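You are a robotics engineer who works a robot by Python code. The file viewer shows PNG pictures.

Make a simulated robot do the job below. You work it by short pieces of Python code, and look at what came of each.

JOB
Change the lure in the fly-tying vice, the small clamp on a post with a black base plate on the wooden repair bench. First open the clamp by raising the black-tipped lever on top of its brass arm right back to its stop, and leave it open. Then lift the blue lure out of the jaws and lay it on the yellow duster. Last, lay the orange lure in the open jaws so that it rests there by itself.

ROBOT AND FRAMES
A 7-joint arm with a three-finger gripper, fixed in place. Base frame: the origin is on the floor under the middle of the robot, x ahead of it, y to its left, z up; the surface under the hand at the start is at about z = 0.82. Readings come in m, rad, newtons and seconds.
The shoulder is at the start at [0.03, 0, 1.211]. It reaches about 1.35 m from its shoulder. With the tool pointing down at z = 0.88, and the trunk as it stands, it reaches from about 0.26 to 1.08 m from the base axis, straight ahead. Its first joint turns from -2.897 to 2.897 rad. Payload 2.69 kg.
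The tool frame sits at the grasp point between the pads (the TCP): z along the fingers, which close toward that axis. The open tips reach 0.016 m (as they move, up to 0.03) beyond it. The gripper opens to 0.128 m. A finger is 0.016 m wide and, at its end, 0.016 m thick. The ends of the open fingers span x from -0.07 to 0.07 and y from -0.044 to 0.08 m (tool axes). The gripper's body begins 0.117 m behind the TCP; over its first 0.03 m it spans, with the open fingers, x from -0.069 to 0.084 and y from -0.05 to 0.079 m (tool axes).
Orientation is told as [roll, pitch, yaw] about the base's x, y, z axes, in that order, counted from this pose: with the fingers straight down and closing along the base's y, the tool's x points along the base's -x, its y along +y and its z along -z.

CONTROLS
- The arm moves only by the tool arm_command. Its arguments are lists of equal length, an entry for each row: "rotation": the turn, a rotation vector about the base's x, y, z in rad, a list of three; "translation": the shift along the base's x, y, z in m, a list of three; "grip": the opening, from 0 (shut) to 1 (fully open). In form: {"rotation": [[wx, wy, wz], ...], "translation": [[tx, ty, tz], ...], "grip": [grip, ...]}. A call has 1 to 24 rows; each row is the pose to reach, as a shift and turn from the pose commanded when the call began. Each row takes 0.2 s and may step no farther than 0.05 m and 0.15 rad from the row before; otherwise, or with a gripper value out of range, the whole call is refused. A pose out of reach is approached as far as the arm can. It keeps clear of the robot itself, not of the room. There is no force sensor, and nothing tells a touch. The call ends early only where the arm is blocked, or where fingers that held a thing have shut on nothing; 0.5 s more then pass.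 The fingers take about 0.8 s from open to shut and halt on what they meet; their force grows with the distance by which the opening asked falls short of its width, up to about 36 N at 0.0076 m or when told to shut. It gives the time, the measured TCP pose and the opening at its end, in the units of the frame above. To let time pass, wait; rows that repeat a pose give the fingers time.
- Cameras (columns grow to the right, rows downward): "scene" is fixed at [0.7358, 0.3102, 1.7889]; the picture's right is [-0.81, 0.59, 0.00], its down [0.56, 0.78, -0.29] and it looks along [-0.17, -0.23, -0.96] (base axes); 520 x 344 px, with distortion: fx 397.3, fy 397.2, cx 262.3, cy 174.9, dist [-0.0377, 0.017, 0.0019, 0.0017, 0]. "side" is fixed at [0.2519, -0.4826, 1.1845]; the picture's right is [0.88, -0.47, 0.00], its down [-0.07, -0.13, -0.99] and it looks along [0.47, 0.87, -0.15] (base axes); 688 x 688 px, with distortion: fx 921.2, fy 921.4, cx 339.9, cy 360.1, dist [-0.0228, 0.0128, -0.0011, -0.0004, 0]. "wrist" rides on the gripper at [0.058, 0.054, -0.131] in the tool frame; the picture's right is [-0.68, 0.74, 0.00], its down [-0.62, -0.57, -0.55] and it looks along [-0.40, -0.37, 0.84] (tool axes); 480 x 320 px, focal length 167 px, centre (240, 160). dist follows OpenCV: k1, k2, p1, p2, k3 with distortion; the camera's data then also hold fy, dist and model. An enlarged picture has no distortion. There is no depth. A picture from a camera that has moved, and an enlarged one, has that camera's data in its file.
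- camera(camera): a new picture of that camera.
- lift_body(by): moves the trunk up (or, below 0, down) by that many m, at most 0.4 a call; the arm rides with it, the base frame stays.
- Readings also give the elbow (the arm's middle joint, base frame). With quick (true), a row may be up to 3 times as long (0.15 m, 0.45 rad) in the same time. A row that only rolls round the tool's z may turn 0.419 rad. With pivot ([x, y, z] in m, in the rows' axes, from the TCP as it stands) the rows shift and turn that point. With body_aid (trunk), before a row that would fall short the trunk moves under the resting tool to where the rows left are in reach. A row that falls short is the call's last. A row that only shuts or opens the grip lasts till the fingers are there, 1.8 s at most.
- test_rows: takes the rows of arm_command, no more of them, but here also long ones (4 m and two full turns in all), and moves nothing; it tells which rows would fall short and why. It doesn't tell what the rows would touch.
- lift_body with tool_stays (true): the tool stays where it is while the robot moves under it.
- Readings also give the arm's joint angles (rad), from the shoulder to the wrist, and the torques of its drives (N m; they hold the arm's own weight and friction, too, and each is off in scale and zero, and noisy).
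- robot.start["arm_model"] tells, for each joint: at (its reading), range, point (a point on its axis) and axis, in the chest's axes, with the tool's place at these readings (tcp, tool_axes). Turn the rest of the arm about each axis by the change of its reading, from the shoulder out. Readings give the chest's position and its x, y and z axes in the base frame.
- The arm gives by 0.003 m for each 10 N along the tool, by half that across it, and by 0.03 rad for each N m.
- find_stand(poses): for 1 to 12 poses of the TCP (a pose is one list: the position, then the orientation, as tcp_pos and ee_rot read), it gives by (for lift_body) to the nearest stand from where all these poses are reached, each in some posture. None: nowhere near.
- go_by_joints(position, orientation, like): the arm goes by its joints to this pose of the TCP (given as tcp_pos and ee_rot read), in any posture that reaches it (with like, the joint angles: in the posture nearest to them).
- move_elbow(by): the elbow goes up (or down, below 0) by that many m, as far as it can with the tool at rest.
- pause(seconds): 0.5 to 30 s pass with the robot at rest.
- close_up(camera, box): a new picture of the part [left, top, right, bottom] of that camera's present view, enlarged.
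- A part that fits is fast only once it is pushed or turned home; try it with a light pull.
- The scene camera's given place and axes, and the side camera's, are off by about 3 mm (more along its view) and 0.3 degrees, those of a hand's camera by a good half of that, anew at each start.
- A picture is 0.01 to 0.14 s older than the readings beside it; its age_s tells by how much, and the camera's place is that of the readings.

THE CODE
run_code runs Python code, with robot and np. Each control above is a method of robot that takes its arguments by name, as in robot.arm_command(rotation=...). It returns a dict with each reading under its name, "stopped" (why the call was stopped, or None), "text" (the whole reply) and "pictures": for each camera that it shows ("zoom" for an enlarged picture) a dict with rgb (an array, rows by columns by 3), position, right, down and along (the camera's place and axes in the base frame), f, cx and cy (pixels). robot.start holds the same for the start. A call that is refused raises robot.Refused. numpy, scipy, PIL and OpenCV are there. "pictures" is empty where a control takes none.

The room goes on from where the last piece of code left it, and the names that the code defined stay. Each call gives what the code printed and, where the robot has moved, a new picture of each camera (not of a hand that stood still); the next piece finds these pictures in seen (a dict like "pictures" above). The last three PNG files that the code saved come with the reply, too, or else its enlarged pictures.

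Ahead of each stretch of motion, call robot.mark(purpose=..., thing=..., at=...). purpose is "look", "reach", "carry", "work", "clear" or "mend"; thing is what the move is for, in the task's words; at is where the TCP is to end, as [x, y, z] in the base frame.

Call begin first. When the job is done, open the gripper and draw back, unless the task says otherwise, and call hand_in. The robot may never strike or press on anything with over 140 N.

Request:
begin()

```text
The code runs in /workdir/runs/start0.
time_s: 0.0
tcp_pos: [0.6307, 0.1172, 1.2529]
ee_rot: [-0.001, 0.001, 0.0]
opening: 0.128
joint angles: [-0.19, 0.079, 0.211, 1.782, 0.0, 1.072, 0.19]
joint torques: [2.35, -32.18, -27.79, -16.25, 0.47, -0.29, 0.11]
elbow: [0.1707, 0.027, 1.7344]
trunk travel left (down, up): [-0.158, 0.192]
chest position: [-0.0001, 0.0004, 1.21]
chest axes: [[1.0, 0.0, -0.0001], [0.0, 1.0, 0.0], [0.0001, 0.0, 1.0]]
at 0 s; pictures: scene, wrist, side
```

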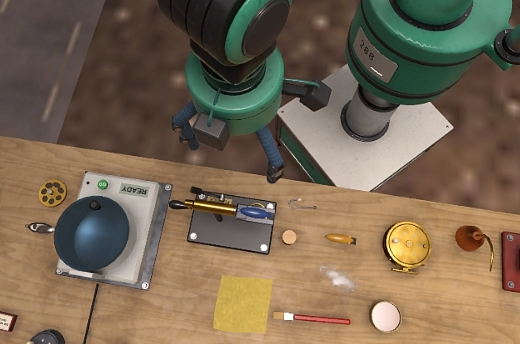

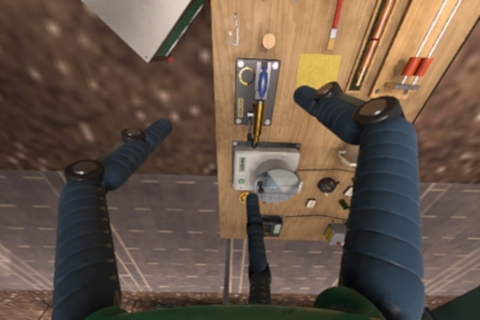

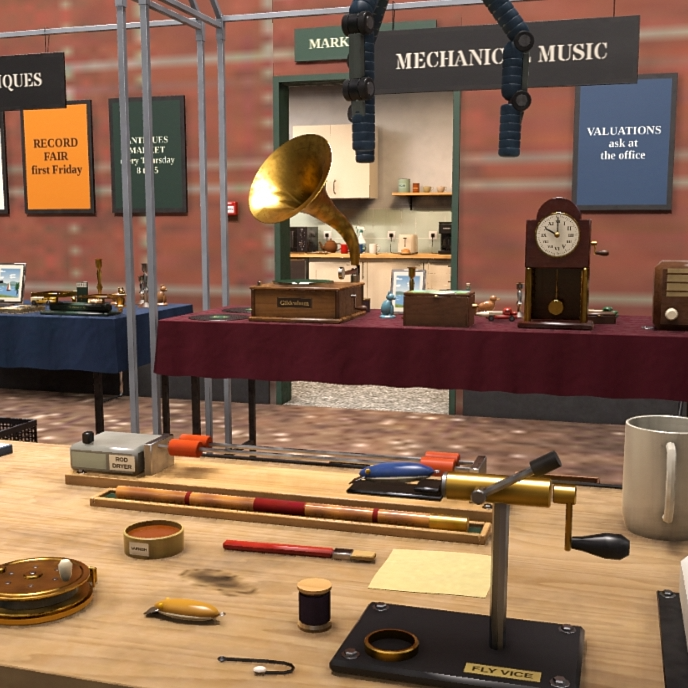

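```python
print(robot.start.keys())
print(robot.start['arm_model'])
for k,v in robot.start['pictures'].items():
    print(k,{a:b for a,b in v.items() if a!='rgb'})
z1=robot.close_up(camera='side',box=[330,420,640,600])
z2=robot.close_up(camera='scene',box=[160,170,290,270])
z3=robot.close_up(camera='side',box=[335,440,455,520])
for z in (z1,z2,z3):
    print({a:b for a,b in z['pictures']['zoom'].items() if a!='rgb'}, z['pictures']['zoom']['rgb'].shape)
```

```text
dict_keys(['stopped', 'text', 'time_s', 'tcp_pos', 'ee_rot', 'opening', 'joint angles', 'joint torques', 'elbow', 'trunk travel left (down, up)', 'chest position', 'chest axes', 'pictures', 'arm_model'])
{'at': [-0.19094, 0.07889, 0.21049, 1.78128, 0.0, 1.07093, 0.19111], 'range': [[-2.86234, 2.86234], [-1.46608, 2.05949], [-0.45379, 1.65806], [0.03491, 2.56563], [-2.86234, 2.86234], [-2.00713, 2.00713], [-3.00197, 3.00197]], 'point': [[0.0299, 0.0, -0.1777], [0.0299, 0.0, 0.0003], [0.0512, 0.0041, 0.275], [0.1707, 0.0272, 0.5263], [0.3322, 0.0584, 0.4878], [0.6304, 0.116, 0.322], [0.6304, 0.116, 0.252]], 'axis': [[0.0001, 0.0, -1.0], [-0.1898, 0.9818, 0.0], [-0.1898, 0.9818, 0.0], [-0.1898, 0.9818, 0.0], [0.8617, 0.1666, -0.4792], [-0.1898, 0.9818, 0.0], [0.0001, 0.0, -1.0]], 'slides': [False, False, False, False, False, False, False], 'tcp': [0.6304, 0.116, 0.042], 'tool_axes': [[-1.0, 0.0, -0.0001], [0.0, 1.0, 0.0], [0.0001, 0.0, -1.0]]}
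scene {'position': array([0.7358, 0.3102, 1.7889]), 'right': array([-0.8104,  0.5859,  0.    ]), 'down': array([ 0.5609,  0.7757, -0.2893]), 'along': array([-0.1695, -0.2344, -0.9573]), 'f': 397.3, 'cx': 262.3, 'cy': 174.9, 'fy': 397.2, 'dist': array([-0.0377,  0.017 ,  0.0019,  0.0017,  0.    ]), 'model': 'radial', 'age_s': 0.075}
wrist {'position': array([0.5722, 0.1691, 1.3836]), 'right': array([ 6.763e-01,  7.366e-01, -4.000e-04]), 'down': array([ 0.6162, -0.5656,  0.548 ]), 'along': array([ 0.4035, -0.3709, -0.8365]), 'f': 166.7, 'cx': 240.0, 'cy': 160.0, 'age_s': 0.032}
side {'position': array([ 0.2519, -0.4826,  1.1845]), 'right': array([ 0.8824, -0.4704,  0.    ]), 'down': array([-0.0689, -0.1293, -0.9892]), 'along': array([ 0.4653,  0.8729, -0.1465]), 'f': 921.2, 'cx': 339.9, 'cy': 360.1, 'fy': 921.4, 'dist': array([-0.0228,  0.0128, -0.0011, -0.0004,  0.    ]), 'model': 'radial', 'age_s': 0.08}
{'position': array([ 0.2519, -0.4826,  1.1845]), 'right': array([ 0.8824, -0.4704,  0.    ]), 'down': array([-0.0689, -0.1293, -0.9892]), 'along': array([ 0.4653,  0.8729, -0.1465]), 'f': 2035.3, 'cx': 21.7, 'cy': 11.4, 'age_s': 0.08} (688, 688, 3)
{'position': array([0.7358, 0.3102, 1.7889]), 'right': array([-0.8104,  0.5859,  0.    ]), 'down': array([ 0.5609,  0.7757, -0.2893]), 'along': array([-0.1695, -0.2344, -0.9573]), 'f': 1372.5, 'cx': 389.7, 'cy': 16.9, 'age_s': 0.075} (347, 520, 3)
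{'position': array([ 0.2519, -0.4826,  1.1845]), 'right': array([ 0.8824, -0.4704,  0.    ]), 'down': array([-0.0689, -0.1293, -0.9892]), 'along': array([ 0.4653,  0.8729, -0.1465]), 'f': 5276.4, 'cx': 27.8, 'cy': -343.6, 'age_s': 0.08} (688, 688, 3)
at 0 s; pictures: 002_zoom.png, 003_zoom.png, 004_zoom.png
```

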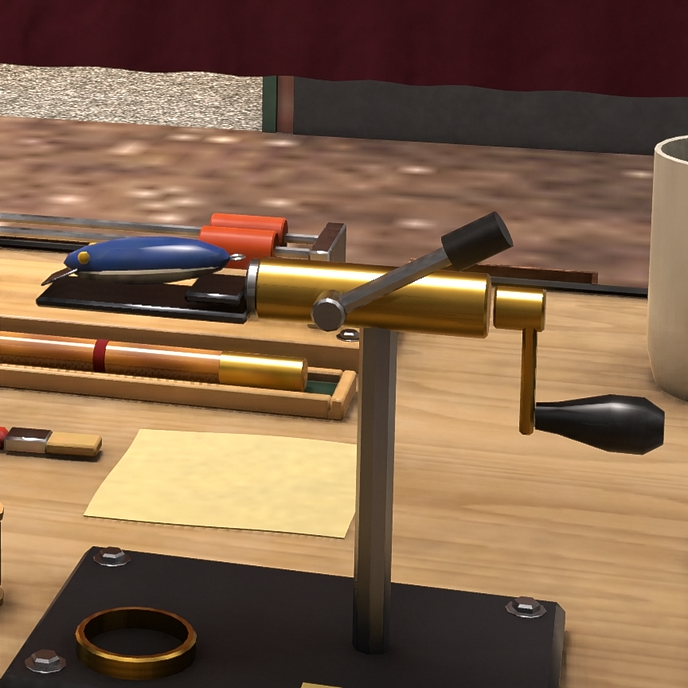

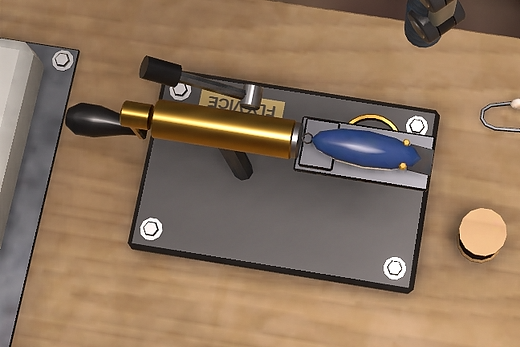

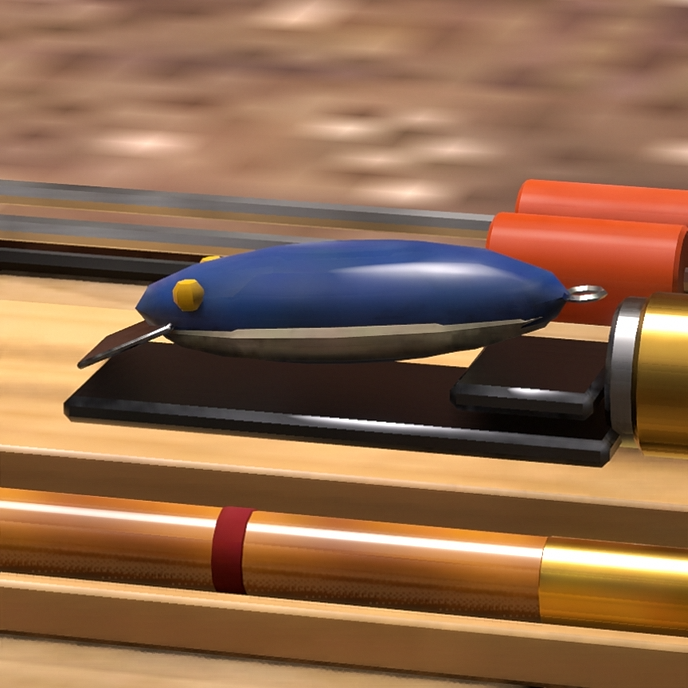

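```python
from PIL import Image
import cv2
def cu(cam,box,name=None):
    z=robot.close_up(camera=cam,box=box)['pictures']['zoom']
    if name: Image.fromarray(z['rgb']).save(name)
    return z
A=cu('side',[460,435,580,525],'a.png')
B=cu('scene',[180,175,250,225],'b.png')
C=cu('scene',[225,190,285,230],'c.png')
S3=z3['pictures']['zoom'];S1=z1['pictures']['zoom'];S2=z2['pictures']['zoom']
```

```text
at 0 s; pictures: a.png, b.png, c.png
```

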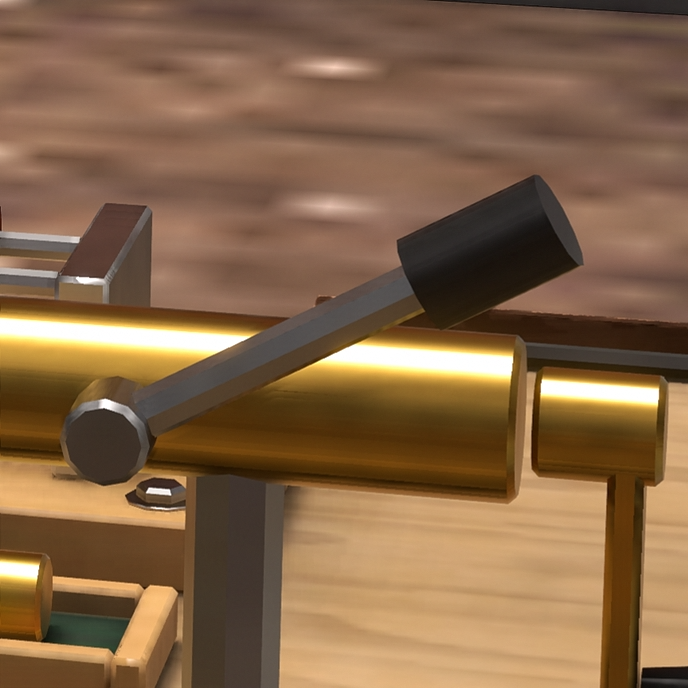

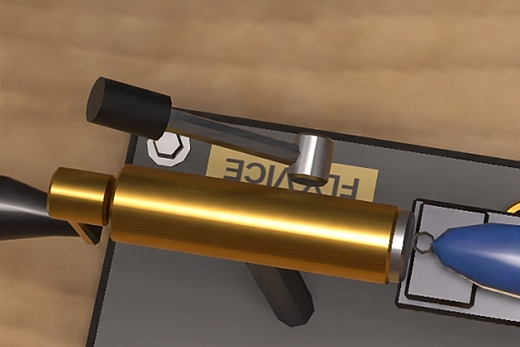

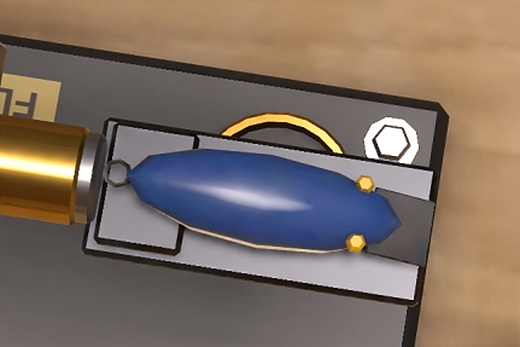

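```python
D=cu('side',[130,560,245,660],'d.png')
E=cu('scene',[310,220,370,260],'e.png')
F=cu('scene',[190,260,310,340],'f.png')
```

```text
at 0 s; pictures: d.png, e.png, f.png
```

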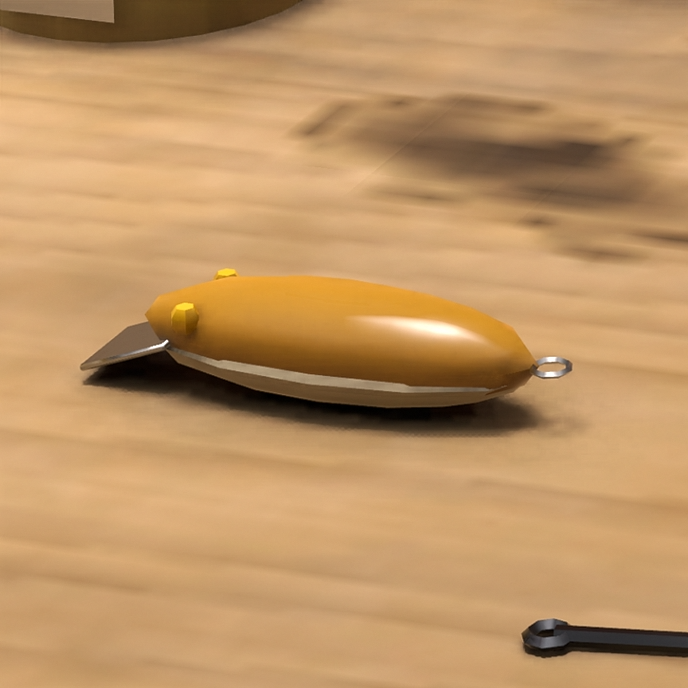

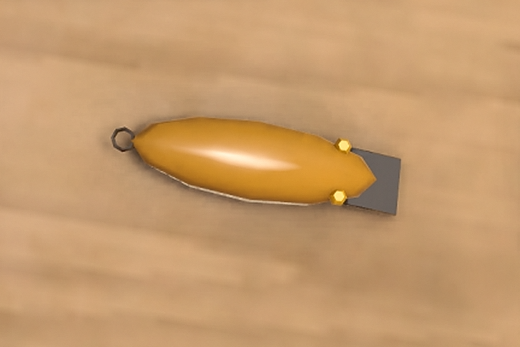

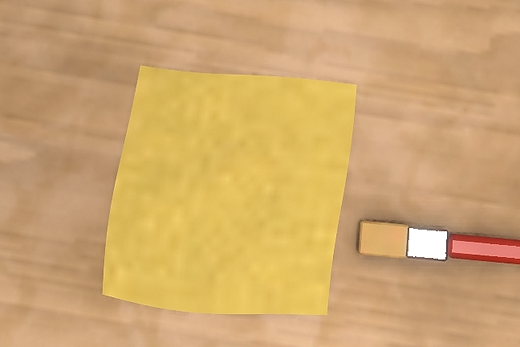

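```python
np.set_printoptions(precision=4,suppress=True,linewidth=150)
def ray(c,uv):
    u,v=uv
    if 'dist' in c:
        K=np.array([[c['f'],0,c['cx']],[0,c.get('fy',c['f']),c['cy']],[0,0,1]])
        x,y=cv2.undistortPoints(np.array([[[u,v]]],float),K,np.array(c['dist'],float))[0,0]
    else:
        x=(u-c['cx'])/c['f'];y=(v-c['cy'])/c['f']
    d=x*np.array(c['right'])+y*np.array(c['down'])+np.array(c['along'])
    return np.array(c['position']),d/np.linalg.norm(d)
def tri(*obs):
    M=np.zeros((3,3));b=np.zeros(3);R=[]
    for c,uv in obs:
        o,d=ray(c,uv);P=np.eye(3)-np.outer(d,d);M+=P;b+=P@o;R.append((o,P))
    p=np.linalg.solve(M,b)
    return p,[round(float(np.linalg.norm(P@(p-o))),4) for o,P in R]
def onz(c,uv,z):
    o,d=ray(c,uv);return o+d*(z-o[2])/d[2]
def proj(c,p):
    q=np.array(p)-np.array(c['position']);x=q@c['right']/(q@c['along']);y=q@c['down']/(q@c['along'])
    if 'dist' in c:
        k1,k2,p1,p2,k3=c['dist'];r=x*x+y*y;s=1+k1*r+k2*r*r
        x,y=x*s+2*p1*x*y+p2*(r+2*x*x),y*s+p1*(r+2*y*y)+2*p2*x*y
    return np.array([c['f']*x+c['cx'],c.get('fy',c['f'])*y+c['cy']])
P={}
for n,o in dict(
 blue_ring=((S3,(586,293)),(C,(117,174))),
 blue_eye_near=((S3,(188,295)),(C,(365,184))),
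 blue_eye_far=((S3,(212,266)),(C,(356,243))),
 blue_nose=((S3,(137,308)),(C,(401,223))),
 blue_tail=((S3,(567,295)),(C,(129,177))),
 jaw_near_front=((S3,(68,402)),(C,(434,171))),
 jaw_near_back=((S3,(606,444)),(C,(106,120))),
 up_near_front=((S3,(455,391)),(C,(197,134))),
 up_near_back=((S3,(590,397)),(C,(114,122))),
 hub_end=((A,(104,443)),(B,(318,136))),
 tip_end=((A,(560,220)),(B,(95,100))),
 tip_base=((A,(421,284)),(B,(166,117))),
 arm_back=((A,(520,418)),(B,(114,202))),
 or_ring=((D,(553,367)),(E,(123,139))),
 or_eye_near=((D,(185,318)),(E,(344,146))),
 or_eye_far=((D,(226,279)),(E,(339,197))),
 or_nose=((D,(146,315)),(E,(376,179))),
 or_tail=((D,(535,369)),(E,(134,142))),
 or_lip_near=((D,(82,367)),(E,(401,159))),
 dust1=((S1,(84,516)),(F,(357,85))),
 dust2=((S1,(346,537)),(F,(140,66))),
 dust3=((S1,(139,429)),(F,(327,314))),
 bolt1=((S1,(112,553)),(S2,(394,268))),
 bolt2=((S1,(525,603)),(S2,(150,229))),
 bolt3=((S1,(45,656)),(S2,(416,126))),
).items():
    P[n],e=tri(*o);print(n,P[n],e)
```

```text
blue_ring [0.6779 0.1441 0.9783] [0.0009, 0.0009]
blue_eye_near [0.631  0.1803 0.9754] [0.0011, 0.0011]
blue_eye_far [0.6412 0.1908 0.976 ] [0.0011, 0.0011]
blue_nose [0.629  0.1924 0.9707] [0.0012, 0.0012]
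blue_tail [0.676  0.1462 0.9777] [0.0009, 0.0009]
jaw_near_front [0.6134 0.1852 0.9601] [0.0011, 0.0011]
jaw_near_back [0.671  0.1279 0.9607] [0.0007, 0.0007]
up_near_front [0.6556 0.1449 0.9663] [0.001, 0.001]
up_near_back [0.6701 0.1309 0.967 ] [0.0007, 0.0007]
hub_end [0.6843 0.0953 0.9674] [0.0011, 0.0011]
tip_end [0.7331 0.0572 1.0024] [0.0004, 0.0004]
tip_base [0.7192 0.0703 0.9919] [0.001, 0.001]
arm_back [0.7453 0.0768 0.9675] [0.0002, 0.0002]
or_ring [0.536  0.2867 0.8251] [0.0018, 0.0018]
or_eye_near [0.4883 0.3244 0.8286] [0.0021, 0.0021]
or_eye_far [0.4984 0.3346 0.8293] [0.0019, 0.0019]
or_nose [0.4858 0.3369 0.8249] [0.002, 0.002]
or_tail [0.5339 0.2892 0.8243] [0.0018, 0.0018]
or_lip_near [0.475  0.3369 0.8184] [0.0021, 0.0021]
dust1 [0.6977 0.2957 0.816 ] [0.0015, 0.0015]
dust2 [0.7888 0.2172 0.8168] [0.0011, 0.0011]
dust3 [0.7802 0.3816 0.8161] [0.0011, 0.0011]
bolt1 [0.6708 0.2237 0.8308] [0.0009, 0.0009]
bolt2 [0.792  0.1028 0.8311] [0.0001, 0.0001]
bolt3 [0.5993 0.1521 0.8317] [0.0008, 0.0008]
at 0 s; pictures: none, as the robot has not moved
```

```python
G=cu('side',[320,0,550,180],'a.png')
H=cu('scene',[160,90,300,190],'b.png')
W0=robot.camera(camera='wrist')['pictures']['wrist']
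I=cu('wrist',[200,40,350,160],'c.png')
print({a:b for a,b in I.items() if a!='rgb'},I['rgb'].shape)
```

```text
{'position': array([0.5722, 0.1691, 1.3836]), 'right': array([ 0.6763,  0.7366, -0.0004]), 'down': array([ 0.6162, -0.5656,  0.548 ]), 'along': array([ 0.4035, -0.3709, -0.8365]), 'f': 444.5, 'cx': 146.7, 'cy': 320.0, 'age_s': 0.032} (320, 480, 3)
at 0 s; pictures: a.png, b.png, c.png
```

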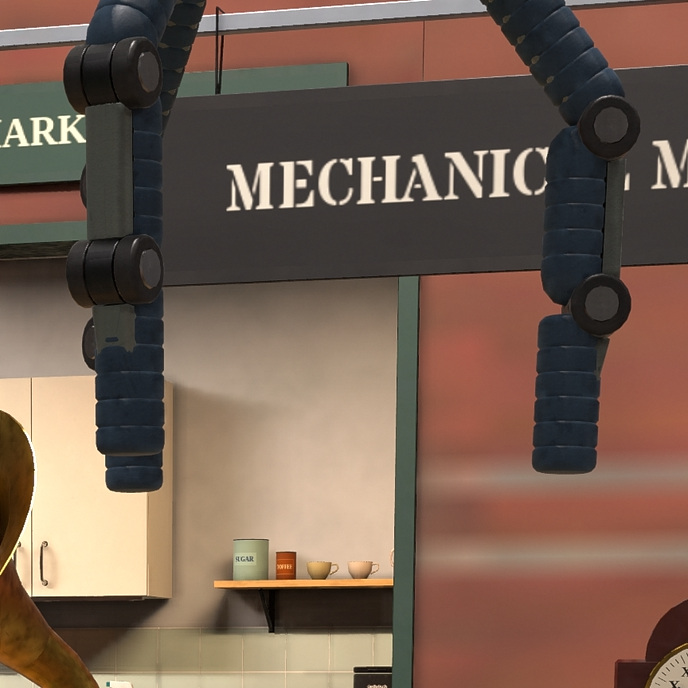

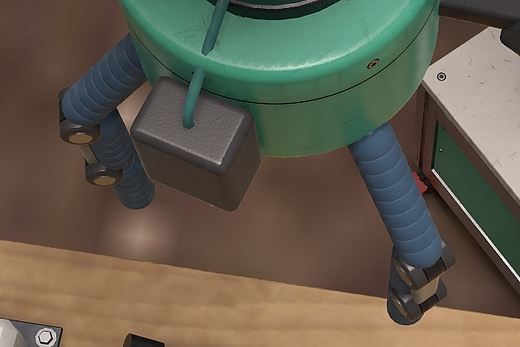

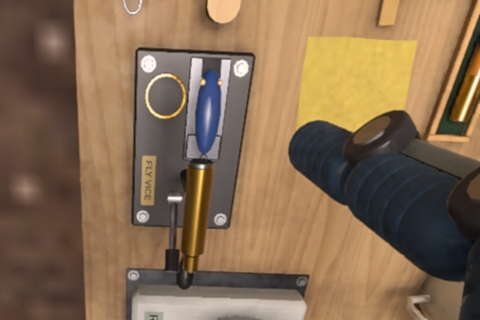

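```python
from scipy.spatial.transform import Rotation as Rot
R0=np.diag([-1.,1,-1])
def Rtool(rpy): return Rot.from_euler('xyz',rpy).as_matrix()@R0
def tips(pos,rpy,op,dz=0.016):
    R=Rtool(rpy);r=op/2+0.008
    return [np.array(pos)+R@np.array([r*np.cos(a),r*np.sin(a),dz]) for a in np.radians([90,210,330])]
st=robot.start
for t in tips(st['tcp_pos'],st['ee_rot'],0.128):
    print(t,proj(G,t),proj(H,t),proj(W0,t),proj(I,t))
for n in P: print(n,proj(I,P[n]))
I2=cu('wrist',[235,52,305,112],'a.png')
I3=cu('wrist',[235,95,305,155],'b.png')
for n in P: print(n,proj(I2,P[n]),proj(I3,P[n]))
J=cu('side',[320,520,688,688],'c.png')
```

```text
[0.6307 0.1892 1.2368] [125.4241 480.2661] [406.2242 310.7958] [305.2829  93.1002] [320.7747 141.6139]
[0.693  0.0812 1.2369] [553.1004 461.8814] [141.0247 197.0024] [253.903  195.7567] [183.7718 415.3441]
[0.5683 0.0812 1.237 ] [120.0329 441.951 ] [375.6472  43.3962] [166.9788 124.2072] [-48.0085 224.5597]
blue_ring [207.2111 157.618 ]
blue_eye_near [206.0749  81.3746]
blue_eye_far [224.1294  82.0985]
blue_nose [215.6202  67.3795]
blue_tail [207.7052 154.0592]
jaw_near_front [195.3447  57.1009]
jaw_near_back [186.5004 159.5476]
up_near_front [190.685  134.4045]
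up_near_back [188.9635 158.2766]
hub_end [169.5392 196.0975]
tip_end [174.4416 271.4509]
tip_base [174.8111 248.5126]
arm_back [195.1386 251.9997]
or_ring [ 214.5156 -109.2705]
or_eye_near [ 215.7578 -209.0712]
or_eye_far [ 232.8811 -208.3831]
or_nose [ 225.217  -225.4293]
or_tail [ 215.0879 -113.8063]
or_lip_near [ 216.1865 -236.0465]
dust1 [312.4287  36.3589]
dust2 [295.6286 152.9063]
dust3 [422.2554  39.2354]
bolt1 [245.5106  68.099 ]
bolt2 [224.0041 219.6925]
bolt3 [152.3201  63.7224]
blue_ring [201.0223 251.2359] [201.0223  21.9359]
blue_eye_near [198.7497  98.7493] [ 198.7497 -130.5507]
blue_eye_far [234.8587 100.197 ] [ 234.8587 -129.103 ]
blue_nose [217.8403  70.759 ] [ 217.8403 -158.541 ]
blue_tail [202.0105 244.1185] [202.0105  14.8185]
jaw_near_front [177.2894  50.2018] [ 177.2894 -179.0982]
jaw_near_back [159.6008 255.0953] [159.6008  25.7953]
up_near_front [167.9701 204.8089] [167.9701 -24.4911]
up_near_back [164.5271 252.5532] [164.5271  23.2532]
hub_end [125.6784 328.1949] [125.6784  98.8949]
tip_end [135.4833 478.9017] [135.4833 249.6017]
tip_base [136.2221 433.0253] [136.2221 203.7253]
arm_back [176.8772 439.9994] [176.8772 210.6994]
or_ring [ 215.6311 -282.541 ] [ 215.6311 -511.841 ]
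or_eye_near [ 218.1156 -482.1425] [ 218.1156 -711.4425]
or_eye_far [ 252.3622 -480.7663] [ 252.3622 -710.0663]
or_nose [ 237.0339 -514.8586] [ 237.0339 -744.1586]
or_tail [ 216.7759 -291.6127] [ 216.7759 -520.9127]
or_lip_near [ 218.973 -536.093] [ 218.973 -765.393]
dust1 [411.4574   8.7177] [ 411.4574 -220.5823]
dust2 [377.8572 241.8126] [377.8572  12.5126]
dust3 [631.1109  14.4708] [ 631.1109 -214.8292]
bolt1 [277.6211  72.1981] [ 277.6211 -157.1019]
bolt2 [234.6082 375.385 ] [234.6082 146.085 ]
bolt3 [91.2402 63.4449] [  91.2402 -165.8551]
at 0 s; pictures: a.png, b.png, c.png
```

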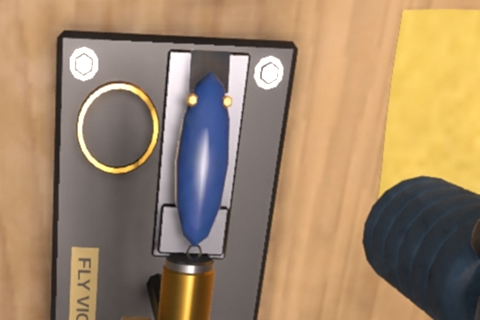

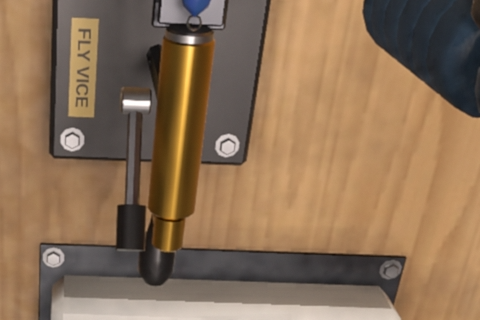

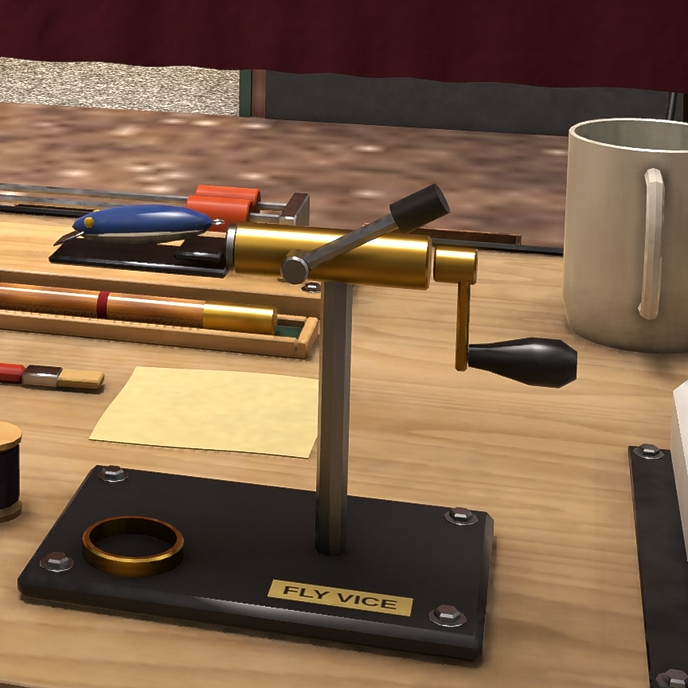

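```python
from scipy.optimize import least_squares
OBS={} # name -> list of (camname, pic, uv)
def add(n,cam,pic,uv): OBS.setdefault(n,[]).append((cam,{k:v for k,v in pic.items() if k!='rgb'},np.array(uv,float)))
for n,o in dict(
 blue_ring=((S3,(586,293)),(C,(117,174)),(I2,(194,251))),
 blue_eye_near=((S3,(188,295)),(C,(365,184)),(I2,(192.5,100))),
 blue_eye_far=((S3,(212,269)),(C,(356,243)),(I2,(228,101))),
 blue_nose=((S3,(137,308)),(C,(401,223)),(I2,(211,71))),
 blue_tail=((S3,(567,295)),(C,(129,177))),
 jaw_near_front=((S3,(68,402)),(C,(434,171)),(I2,(170,50))),
 jaw_near_back=((S3,(606,444)),(C,(106,120)),(I2,(153,255))),
 up_near_front=((S3,(455,391)),(C,(197,134)),(I2,(161,205))),
 up_near_back=((S3,(590,397)),(C,(114,122))),
 hub_end=((A,(104,443)),(B,(318,136)),(I3,(121,99))),
 tip_end=((A,(560,220)),(B,(95,100)),(I3,(130,249))),
 tip_base=((A,(421,284)),(B,(166,117)),(I3,(131,205))),
 arm_back=((A,(520,418)),(B,(114,202))),
 or_ring=((D,(553,367)),(E,(123,139))),
 or_eye_near=((D,(185,318)),(E,(344,146))),
 or_eye_far=((D,(226,282)),(E,(339,197))),
 or_nose=((D,(146,315)),(E,(376,179))),
 or_tail=((D,(535,369)),(E,(134,142))),
 or_lip_near=((D,(82,367)),(E,(401,159))),
 dust1=((S1,(84,516)),(F,(357,85)),(I2,(403,10))),
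 dust2=((S1,(346,537)),(F,(140,66))),
 dust3=((S1,(139,429)),(F,(327,314)),(I,(417,40))),
 bolt1=((S1,(112,553)),(S2,(394,268)),(I2,(269,72))),
 bolt2=((S1,(525,603)),(S2,(150,229)),(I3,(228,146))),
 bolt3=((S1,(45,656)),(S2,(416,126)),(I2,(84,63))),
 bolt4=((J,(448,611)),(B,(168,146)),(I3,(72,140))),
).items():
    for cam,(pic,uv) in zip(('side','scene','wrist'),o): add(n,cam,pic,uv)
KN={}
T=tips(st['tcp_pos'],st['ee_rot'],0.128)
for i,uv in enumerate([(134,490),(564,471.5),(130,453)]):
    KN['t0_%d'%i]=T[i];add('t0_%d'%i,'side',G,uv)
add('t0_0','scene',H,(404,310));add('t0_1','scene',H,(137,194))
def corr(c,x):
    M=np.array([c['right'],c['down'],c['along']]).T
    M2=M@Rot.from_rotvec(x[3:6]).as_matrix()
    d=dict(c);d['position']=np.array(c['position'])+M@x[:3];d['right'],d['down'],d['along']=M2.T
    return d
CAMS=['side','scene','wrist'];CX={k:np.zeros(6) for k in CAMS}
def bundle(verbose=True):
    names=[n for n in OBS if n not in KN and len(OBS[n])>1]
    p0=[tri(*[(p,uv) for c,p,uv in OBS[n]])[0] for n in names]
    sg=np.concatenate([np.array([.003,.003,.005,.005,.005,.005])*s for s in (1,1,.6)])
    def res(x):
        r=list(x[:18]/sg);pts=dict(zip(names,x[18:].reshape(-1,3)));pts.update(KN)
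        for n in pts:
            for cam,pic,uv in OBS[n]:
                i=CAMS.index(cam);c=corr(pic,x[6*i:6*i+6])
                dist=(pts[n]-c['position'])@c['along']
                s=0.0007 if n in KN else 0.0004
                r+=list((proj(c,pts[n])-uv)*dist/c['f']/s)
        return np.array(r)
    s=least_squares(res,np.concatenate([np.zeros(18),np.ravel(p0)]),loss='soft_l1',f_scale=2,x_scale=0.001)
    for i,k in enumerate(CAMS): CX[k]=s.x[6*i:6*i+6]
    for n,p in zip(names,s.x[18:].reshape(-1,3)):
        P[n]=p
        if verbose: print(n,p)
    print(CX,np.sqrt(np.mean(s.fun**2)))
bundle()
K=cu('scene',[20,150,190,300],'a.png')
K2=cu('wrist',[215,125,335,215],'b.png')
```

```text
blue_ring [0.6758 0.1451 0.9808]
blue_eye_near [0.6294 0.1811 0.978 ]
blue_eye_far [0.6395 0.1914 0.9783]
blue_nose [0.6273 0.1931 0.9733]
blue_tail [0.674  0.1473 0.9803]
jaw_near_front [0.6116 0.1859 0.9627]
jaw_near_back [0.669  0.129  0.9632]
up_near_front [0.6537 0.1458 0.9689]
up_near_back [0.6682 0.132  0.9696]
hub_end [0.6826 0.0969 0.9698]
tip_end [0.7311 0.0589 1.0045]
tip_base [0.7175 0.0717 0.9943]
arm_back [0.7431 0.0782 0.9698]
or_ring [0.5341 0.2862 0.8284]
or_eye_near [0.4866 0.3236 0.8319]
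or_eye_far [0.4966 0.3337 0.8321]
or_nose [0.4841 0.336  0.8282]
or_tail [0.532  0.2886 0.8276]
or_lip_near [0.4733 0.3359 0.8218]
dust1 [0.6949 0.2951 0.8196]
dust2 [0.7854 0.2171 0.8203]
dust3 [0.7764 0.38   0.8203]
bolt1 [0.668  0.2237 0.834 ]
bolt2 [0.789  0.1037 0.8341]
bolt3 [0.5973 0.1527 0.8345]
bolt4 [0.7182 0.0327 0.8342]
{'side': array([-0.0017, -0.0015, -0.0005,  0.0015, -0.0016,  0.0015]), 'scene': array([ 0.0004,  0.0024,  0.0058,  0.0032,  0.0005, -0.0001]), 'wrist': array([ 0.0006, -0.001 , -0.001 ,  0.0005,  0.0047,  0.0005])} 0.4745267453518723
at 0 s; pictures: a.png, b.png
```

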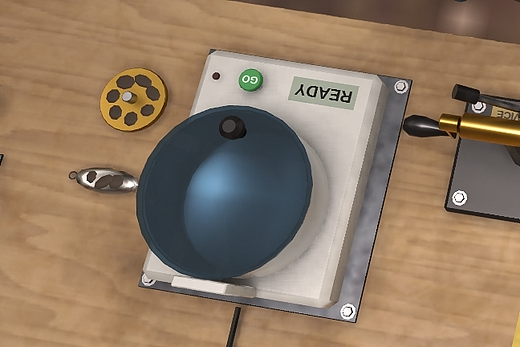

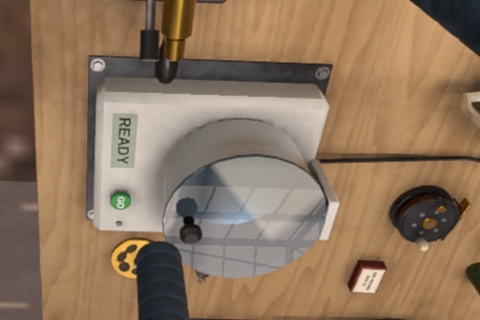

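```python
sc=lambda p:corr(p,CX['scene']);sd=lambda p:corr(p,CX['side']);wr=lambda p:corr(p,CX['wrist'])
print('knob',tri((sc(K),(231,125)),(wr(K2),(190,233))))
for a,b in (('bolt2','bolt1'),('bolt4','bolt3'),('jaw_near_back','jaw_near_front'),('blue_ring','blue_nose'),('or_ring','or_nose')):
    d=P[b]-P[a];print(a,b,np.degrees(np.arctan2(d[1],d[0])),np.linalg.norm(d),np.degrees(np.arcsin(d[2]/np.linalg.norm(d))))
ang=np.radians(135.25);U=np.array([np.cos(ang),np.sin(ang),0]);N=np.array([-np.sin(ang),np.cos(ang),0]);Z=np.array([0,0,1.])
O=P['hub_end']+N*(((P['tip_end']+P['tip_base'])/2-P['hub_end'])@N)
print(O,U,N)
V=lambda p:np.array([(p-O)@U,(p-O)@N,(p-O)@Z])
Wv=lambda u,n,z:O+u*U+n*N+z*Z
for n in P: print(n,V(P[n]))
for n,uv,z in (('jaw far front',(421,306),.963),('jaw far back',(83,253),.963),('up far front',(179,257),.969),('blue side near',(262,151),.977),('blue side far',(252,244),.975)):
    print(n,V(onz(sc(C),uv,z)))
print('orange sides',onz(sc(E),(262,124),.829),onz(sc(E),(250,200),.827),np.linalg.norm(onz(sc(E),(262,124),.828)-onz(sc(E),(250,200),.828)))
print('duster',[onz(sc(F),uv,.821) for uv in ((140,66),(357,85),(327,314),(103,295))])
def onplane(c,uv,p0,n):
    o,d=ray(c,uv);return o+d*((p0-o)@n)/(d@n)
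mid=(P['blue_nose']+P['blue_tail'])/2
for uv in ((360,240),(360,362),(80,366)): print(V(onplane(sd(S3),uv,mid,N)))
for uv in ((537,175),(583,264),(398,240),(442,329),(402,266),(424,311),(104,402),(104,484)): print(uv,V(onplane(sd(A),uv,O,N)))
```

```text
knob (array([ 0.9158, -0.0465,  0.9647]), [0.0014, 0.0014])
bolt2 bolt1 135.22983926473404 0.17035171743361782 -0.011578066882607953
bolt4 bolt3 135.22109276456095 0.17044631516249284 0.11073786959155742
jaw_near_back jaw_near_front 135.1988647232459 0.08083906925150505 -0.35604692138892036
blue_ring blue_nose 135.31076715918132 0.06871074674137258 -6.247285637509157
or_ring or_nose 135.14575115799133 0.0705246669134044 -0.151134565035129
[0.6875 0.1018 0.9698] [-0.7102  0.704   0.    ] [-0.704  -0.7102  0.    ]
blue_ring [ 0.0387 -0.0225  0.011 ]
blue_eye_near [ 0.097  -0.0155  0.0082]
blue_eye_far [ 0.0972 -0.0298  0.0084]
blue_nose [ 0.107  -0.0224  0.0035]
blue_tail [ 0.0415 -0.0228  0.0105]
jaw_near_front [ 0.1131 -0.0063 -0.0071]
jaw_near_back [ 0.0323 -0.0063 -0.0066]
up_near_front [ 0.0549 -0.0075 -0.001 ]
up_near_back [ 0.0349 -0.0079 -0.0003]
hub_end [0.     0.0069 0.    ]
tip_end [-0.0612 -0.0002  0.0347]
tip_base [-0.0425  0.0002  0.0245]
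arm_back [-0.0561 -0.0224  0.    ]
or_ring [ 0.2388 -0.023  -0.1414]
or_eye_near [ 0.2988 -0.0161 -0.1379]
or_eye_far [ 0.2988 -0.0303 -0.1377]
or_nose [ 0.3093 -0.0231 -0.1416]
or_tail [ 0.242  -0.0232 -0.1422]
or_lip_near [ 0.3169 -0.0155 -0.148 ]
dust1 [ 0.1308 -0.1425 -0.1502]
dust2 [ 0.0117 -0.1508 -0.1495]
dust3 [ 0.1327 -0.2602 -0.1496]
bolt1 [ 0.0996 -0.0728 -0.1358]
bolt2 [-0.0707 -0.0728 -0.1357]
bolt3 [ 0.0999  0.0274 -0.1353]
bolt4 [-0.0705  0.0274 -0.1356]
jaw far front [ 0.1147 -0.0396 -0.0068]
jaw far back [ 0.0323 -0.0395 -0.0068]
up far front [ 0.0558 -0.0379 -0.0008]
blue side near [ 0.0717 -0.0111  0.0072]
blue side far [ 0.0728 -0.0332  0.0052]
orange sides [0.5003 0.3056 0.829 ] [0.5158 0.32   0.827 ] 0.021489436632275337
duster [array([0.7851, 0.2174, 0.821 ]), array([0.6947, 0.2952, 0.821 ]), array([0.7765, 0.3799, 0.821 ]), array([0.8668, 0.3031, 0.821 ])]
[ 0.0727 -0.0226  0.0165]
[ 0.0726 -0.0226 -0.0022]
[ 0.1161 -0.0226 -0.0063]
(537, 175) [-0.058   0.      0.0409]
(583, 264) [-0.0646  0.      0.0289]
(398, 240) [-0.0395  0.      0.0304]
(442, 329) [-0.0459 -0.      0.0182]
(402, 266) [-0.0402 -0.      0.0267]
(424, 311) [-0.0434  0.      0.0206]
(104, 402) [ 0.0007 -0.      0.0039]
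(104, 484) [ 0.0004 -0.     -0.0081]
at 0 s; pictures: none, as the robot has not moved
```

```python
CMD=dict(p=np.array([0.6305,0.1167,1.2525]),R=Rot.identity(),g=1.0)
LOG=[]
def rows_of(poses):
    return dict(rotation=[list(map(float,(R*CMD['R'].inv()).as_rotvec())) for p,R,g in poses],
                translation=[list(map(float,p-CMD['p'])) for p,R,g in poses],grip=[float(g) for p,R,g in poses])
def go(poses):
    r=robot.arm_command(**rows_of(poses))
    p,R,g=poses[-1];CMD.update(p=np.array(p),R=R,g=g)
    LOG.append((dict(CMD),{k:v for k,v in r.items() if k!='pictures'}))
    print('t',r['time_s'],'stopped',r['stopped'],'tcp',r['tcp_pos'],'err',np.array(r['tcp_pos'])-p,'rot',r['ee_rot'],'cmd',R.as_euler('xyz'),'open',r['opening'],'\n tq',r['joint torques'],'q',r['joint angles'])
    return r
def yawR(d): return Rot.from_euler('z',d,degrees=True)
ss=lambda t:(lambda x:x*x*(3-2*x))(np.clip(t,0,1))
def bez(pts,t):
    pts=[np.array(p,float) for p in pts]
    while len(pts)>1: pts=[a*(1-t)+b*t for a,b in zip(pts,pts[1:])]
    return pts[0]
def path(ctrl,R1,g1,n,rspan=(0,0.85),gspan=(0,0.7),start=None):
    p0,Ra,g0=start or (CMD['p'],CMD['R'],CMD['g'])
    ts=np.linspace(0,1,400);Q=np.array([bez([p0]+list(ctrl),t) for t in ts])
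    s=np.r_[0,np.cumsum(np.linalg.norm(np.diff(Q,axis=0),axis=1))];dv=(R1*Ra.inv()).as_rotvec();out=[]
    for i in range(1,n+1):
        t=i/n;a=ss(t)*s[-1]
        p=np.array([np.interp(a,s,Q[:,k]) for k in range(3)])
        out.append((p,Rot.from_rotvec(dv*ss((t-rspan[0])/(rspan[1]-rspan[0])))*Ra,g0+(g1-g0)*np.clip((t-gspan[0])/(gspan[1]-gspan[0]),0,1)))
    return out
OP=0.07;RF=OP/2+0.008
tgt=Wv(-0.078+RF,0,0.019+0.029)
ps=path([tgt+[0,0,0.12],tgt+[0,0,0.06],tgt],yawR(-14.75),OP/0.128,11)
print(robot.test_rows(**rows_of(ps))['text'])
robot.mark(purpose='reach',thing='black-tipped lever',at=list(map(float,tgt)))
r=go(ps)
A1=cu('side',[440,390,610,540],'a.png')
B1=cu('scene',[150,140,290,240],'b.png')
I1=cu('wrist',[165,90,315,190],'c.png')
```

```text
every row is in reach
t 2.6 stopped None tcp [0.7121, 0.0758, 1.0168] err [-0.0002 -0.0014 -0.001 ] rot [0.003, 0.002, -0.254] cmd [ 0.      0.     -0.2574] open 0.0701 
 tq [3.27, -44.39, -32.1, -12.47, 0.57, -0.27, 0.13] q [-0.11, 0.36, 0.363, 1.684, 0.005, 0.737, 0.36]
at 3 s; pictures: scene, wrist, side, a.png, b.png, c.png
```

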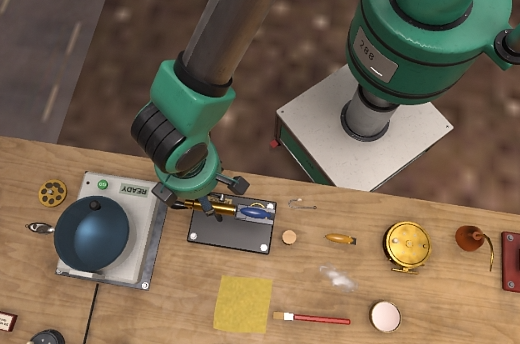

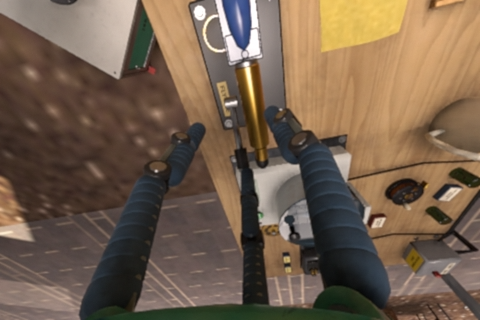

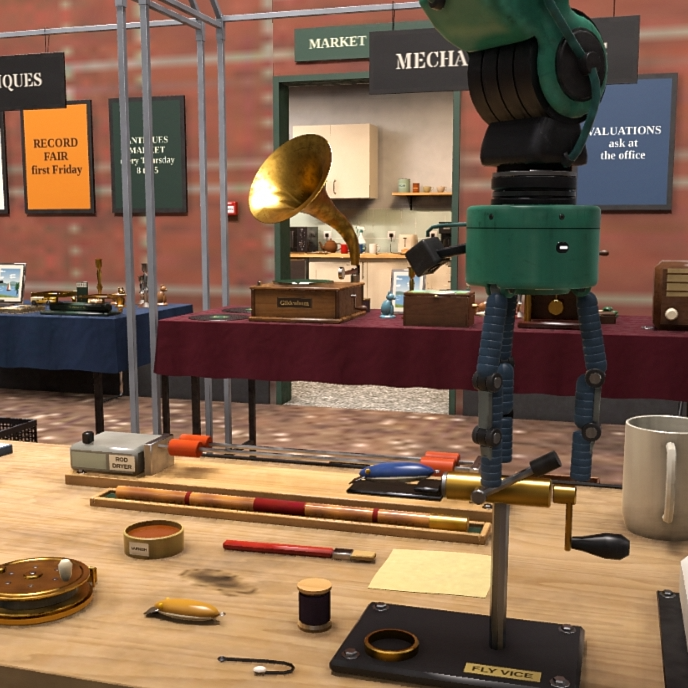

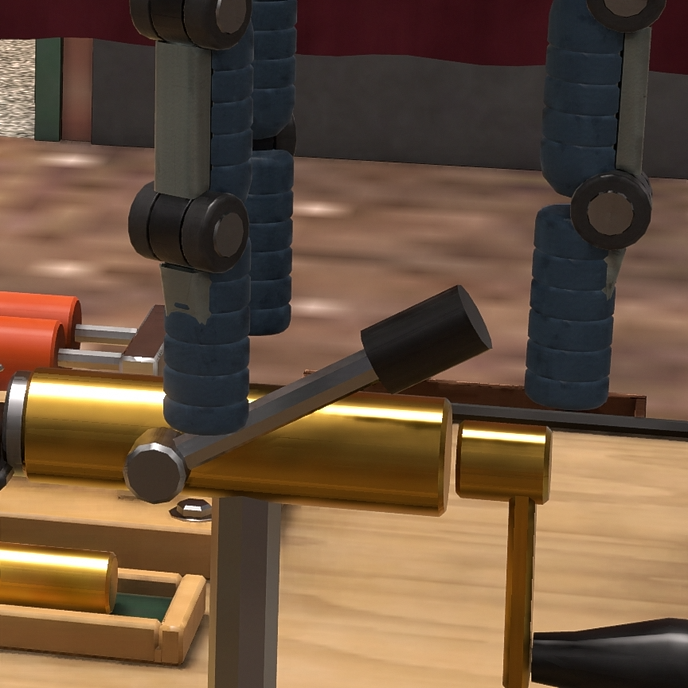

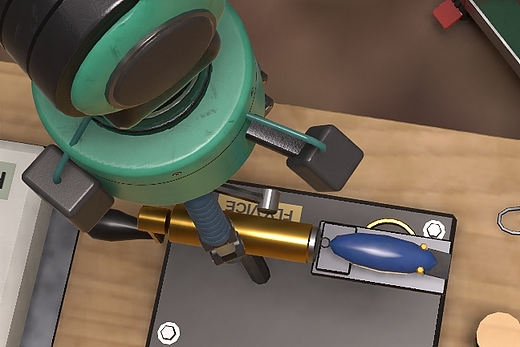

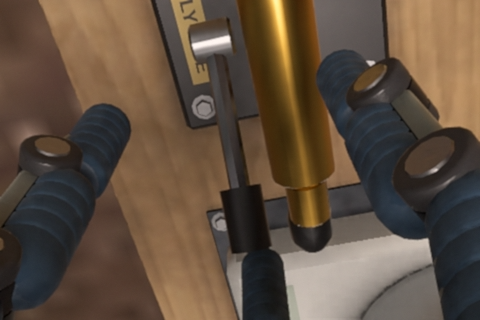

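```python
for dz in (0.027,0.029):
  for t in tips(r['tcp_pos'],r['ee_rot'],r['opening'],dz):
    print(dz,V(t),proj(sd(A1),t),proj(wr(I1),t))
for n in ('tip_end','tip_base','hub_end','bolt4'): print(n,proj(wr(I1),P[n]))
print(V(onplane(sd(A1),(566,402),O,N)))
```

```text
0.027 [-0.0141 -0.0361  0.0201] [251.6946 327.8619] [338.6348  75.5555]
0.027 [-0.0788  0.0009  0.0198] [565.1975 399.7485] [259.1684 263.4331]
0.027 [-0.0143  0.0384  0.02  ] [205.252  424.5984] [104.0148 125.8002]
0.029 [-0.014  -0.0361  0.0181] [251.4351 337.2076] [337.593   73.4736]
0.029 [-0.0787  0.0009  0.0178] [564.7899 409.7613] [258.9884 260.1938]
0.029 [-0.0143  0.0384  0.018 ] [204.9858 434.8453] [105.3208 123.3312]
tip_end [253.9757 248.8633]
tip_base [240.7244 186.2245]
hub_end [192.7869  42.5834]
bolt4 [205.5354 106.7823]
[-0.0789 -0.      0.0191]
at 3 s; pictures: none, as the robot has not moved
```

```python
DZ=0.0275
def fing(th):
    t=np.radians(th);rr=0.007
    if th<=90:
        u=-0.070*np.cos(t)-rr*np.sin(t);z=0.070*np.sin(t)-rr*np.cos(t)-0.010
    else:
        u=-0.060*np.cos(t)-rr*np.sin(t);z=0.060*np.sin(t)-rr*np.cos(t)
    return u-0.008,z
def lev(th):
    u,z=fing(th);return (Wv(u+RF+0.0005,0,z+DZ+0.0005),yawR(-14.75),OP/0.128)
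ps=[lev(t) for t in (30,34,41,49,57,65,71,75)]
robot.mark(purpose='work',thing='black-tipped lever',at=list(map(float,ps[-1][0])))
r=go(ps)
A1=cu('side',[410,380,580,530],'a.png')
A2=cu('side',[335,440,455,520],'b.png')
I1=cu('wrist',[165,90,345,230],'c.png')
```

```text
t 4.6 stopped None tcp [0.6794, 0.1084, 1.0525] err [-0.0005 -0.0009 -0.0011] rot [0.003, 0.0, -0.254] cmd [ 0.      0.     -0.2574] open 0.0701 
 tq [1.53, -40.48, -31.35, -13.34, 0.41, -0.04, 0.08] q [-0.164, 0.276, 0.358, 1.747, 0.003, 0.759, 0.415]
at 5 s; pictures: scene, wrist, side, a.png, b.png, c.png
```

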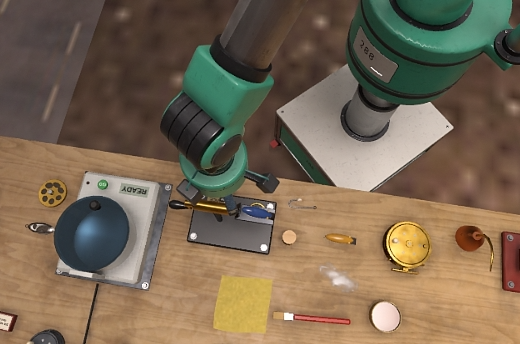

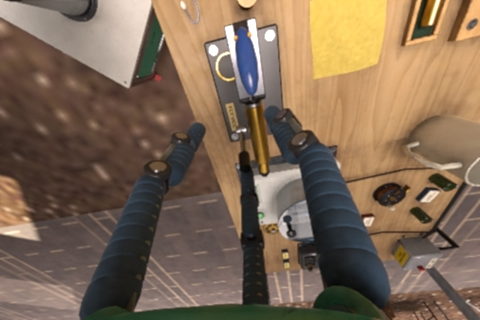

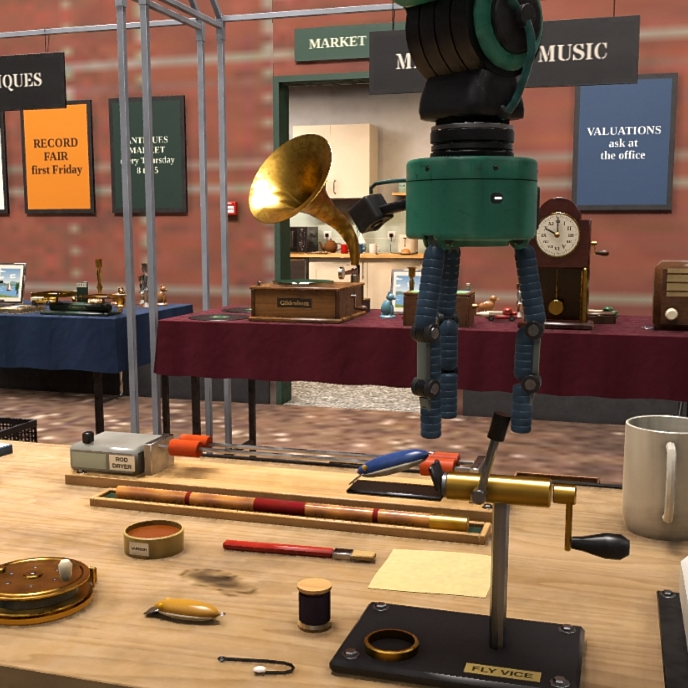

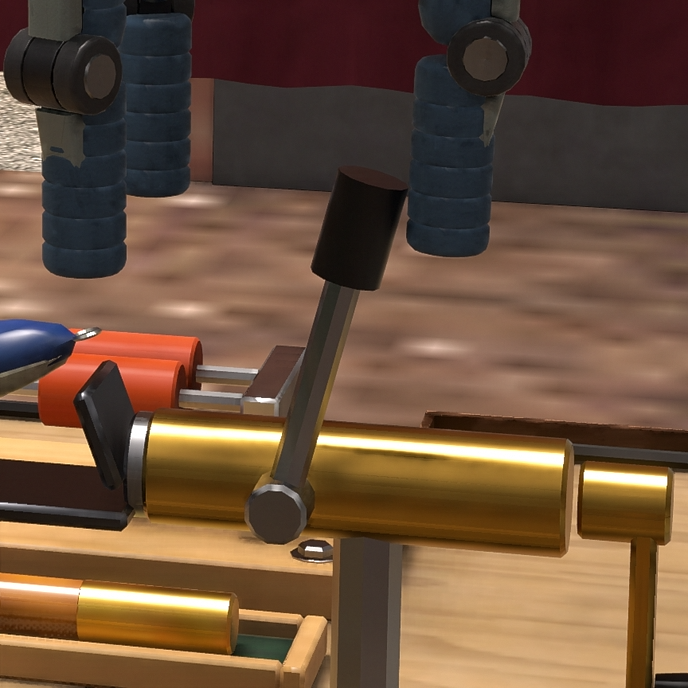

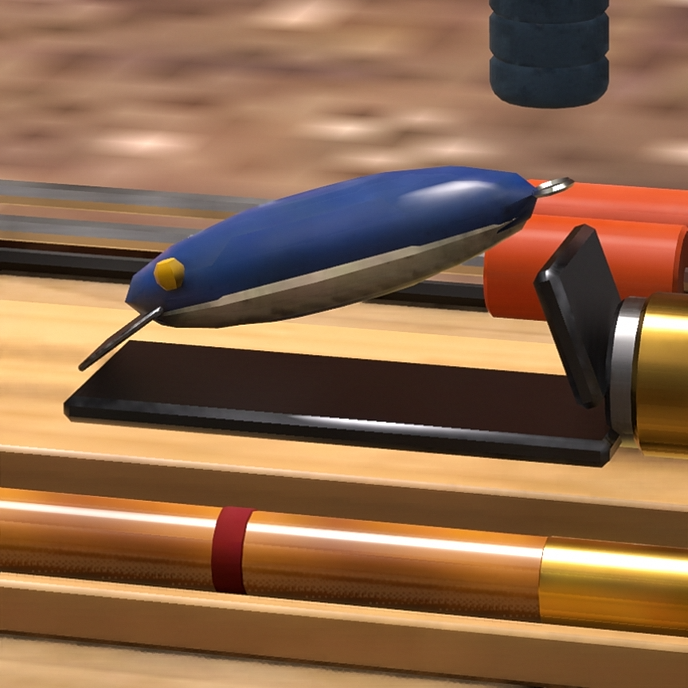

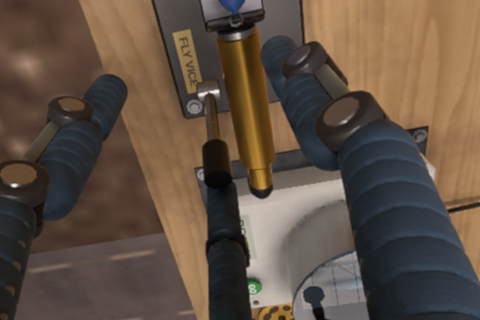

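```python
a=V(onplane(sd(A1),(374,179),O,N));print('tip',a,np.degrees(np.arctan2(a[2],-a[0])))
pn=Wv(0,-0.0077,0)
for uv in ((540,275),(592,404)): print('jaw now',V(onplane(sd(A2),uv,pn,N)))
for uv in ((452,397),(592,407)): print('jaw before',V(onplane(sd(S3),uv,pn,N)))
for uv in ((126,297),(537,190),(555,186)): print('lure',V(onplane(sd(A2),uv,mid,N)))
A3=cu('side',[335,430,455,510],'a.png')
C1=cu('scene',[225,190,285,230],'b.png')
I1=cu('wrist',[190,15,310,115],'c.png')
```

```text
tip [-0.0174 -0.      0.0676] 75.54893101831065
jaw now [ 0.0426 -0.0077  0.0173]
jaw now [ 0.0347 -0.0077 -0.0013]
jaw before [ 0.0553 -0.0077 -0.0019]
jaw before [ 0.0347 -0.0077 -0.0017]
lure [ 0.1088 -0.0226  0.005 ]
lure [ 0.0461 -0.0226  0.026 ]
lure [ 0.0435 -0.0226  0.0268]
at 5 s; pictures: a.png, b.png, c.png
```

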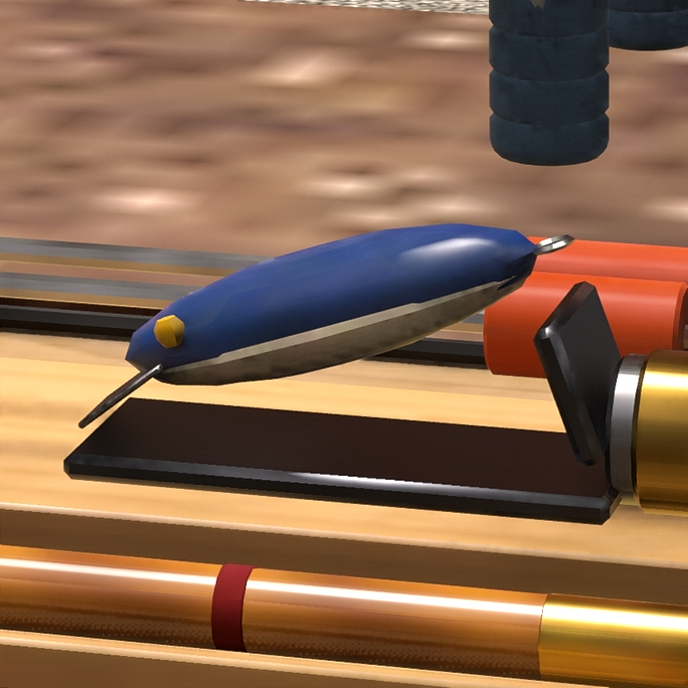

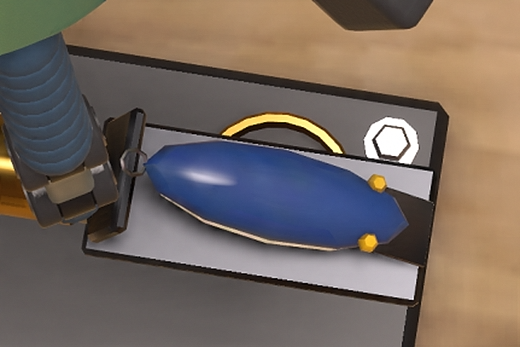

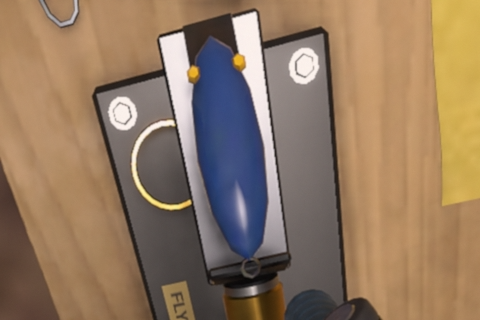

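```python
ps=[lev(t) for t in (78.5,82)]
robot.mark(purpose='work',thing='black-tipped lever',at=list(map(float,ps[-1][0])))
r=go(ps)
A1=cu('side',[410,380,580,530],'a.png')
A2=cu('side',[335,440,455,520],'b.png')
```

```text
t 5.3 stopped None tcp [0.6729, 0.1142, 1.0563] err [-0.0012 -0.0009  0.0001] rot [0.003, 0.0, -0.254] cmd [ 0.      0.     -0.2574] open 0.0701 
 tq [3.06, -40.22, -29.74, -13.07, 0.4, 0.05, 0.22] q [-0.173, 0.265, 0.36, 1.756, 0.003, 0.759, 0.424]
at 5 s; pictures: scene, wrist, side, a.png, b.png
```

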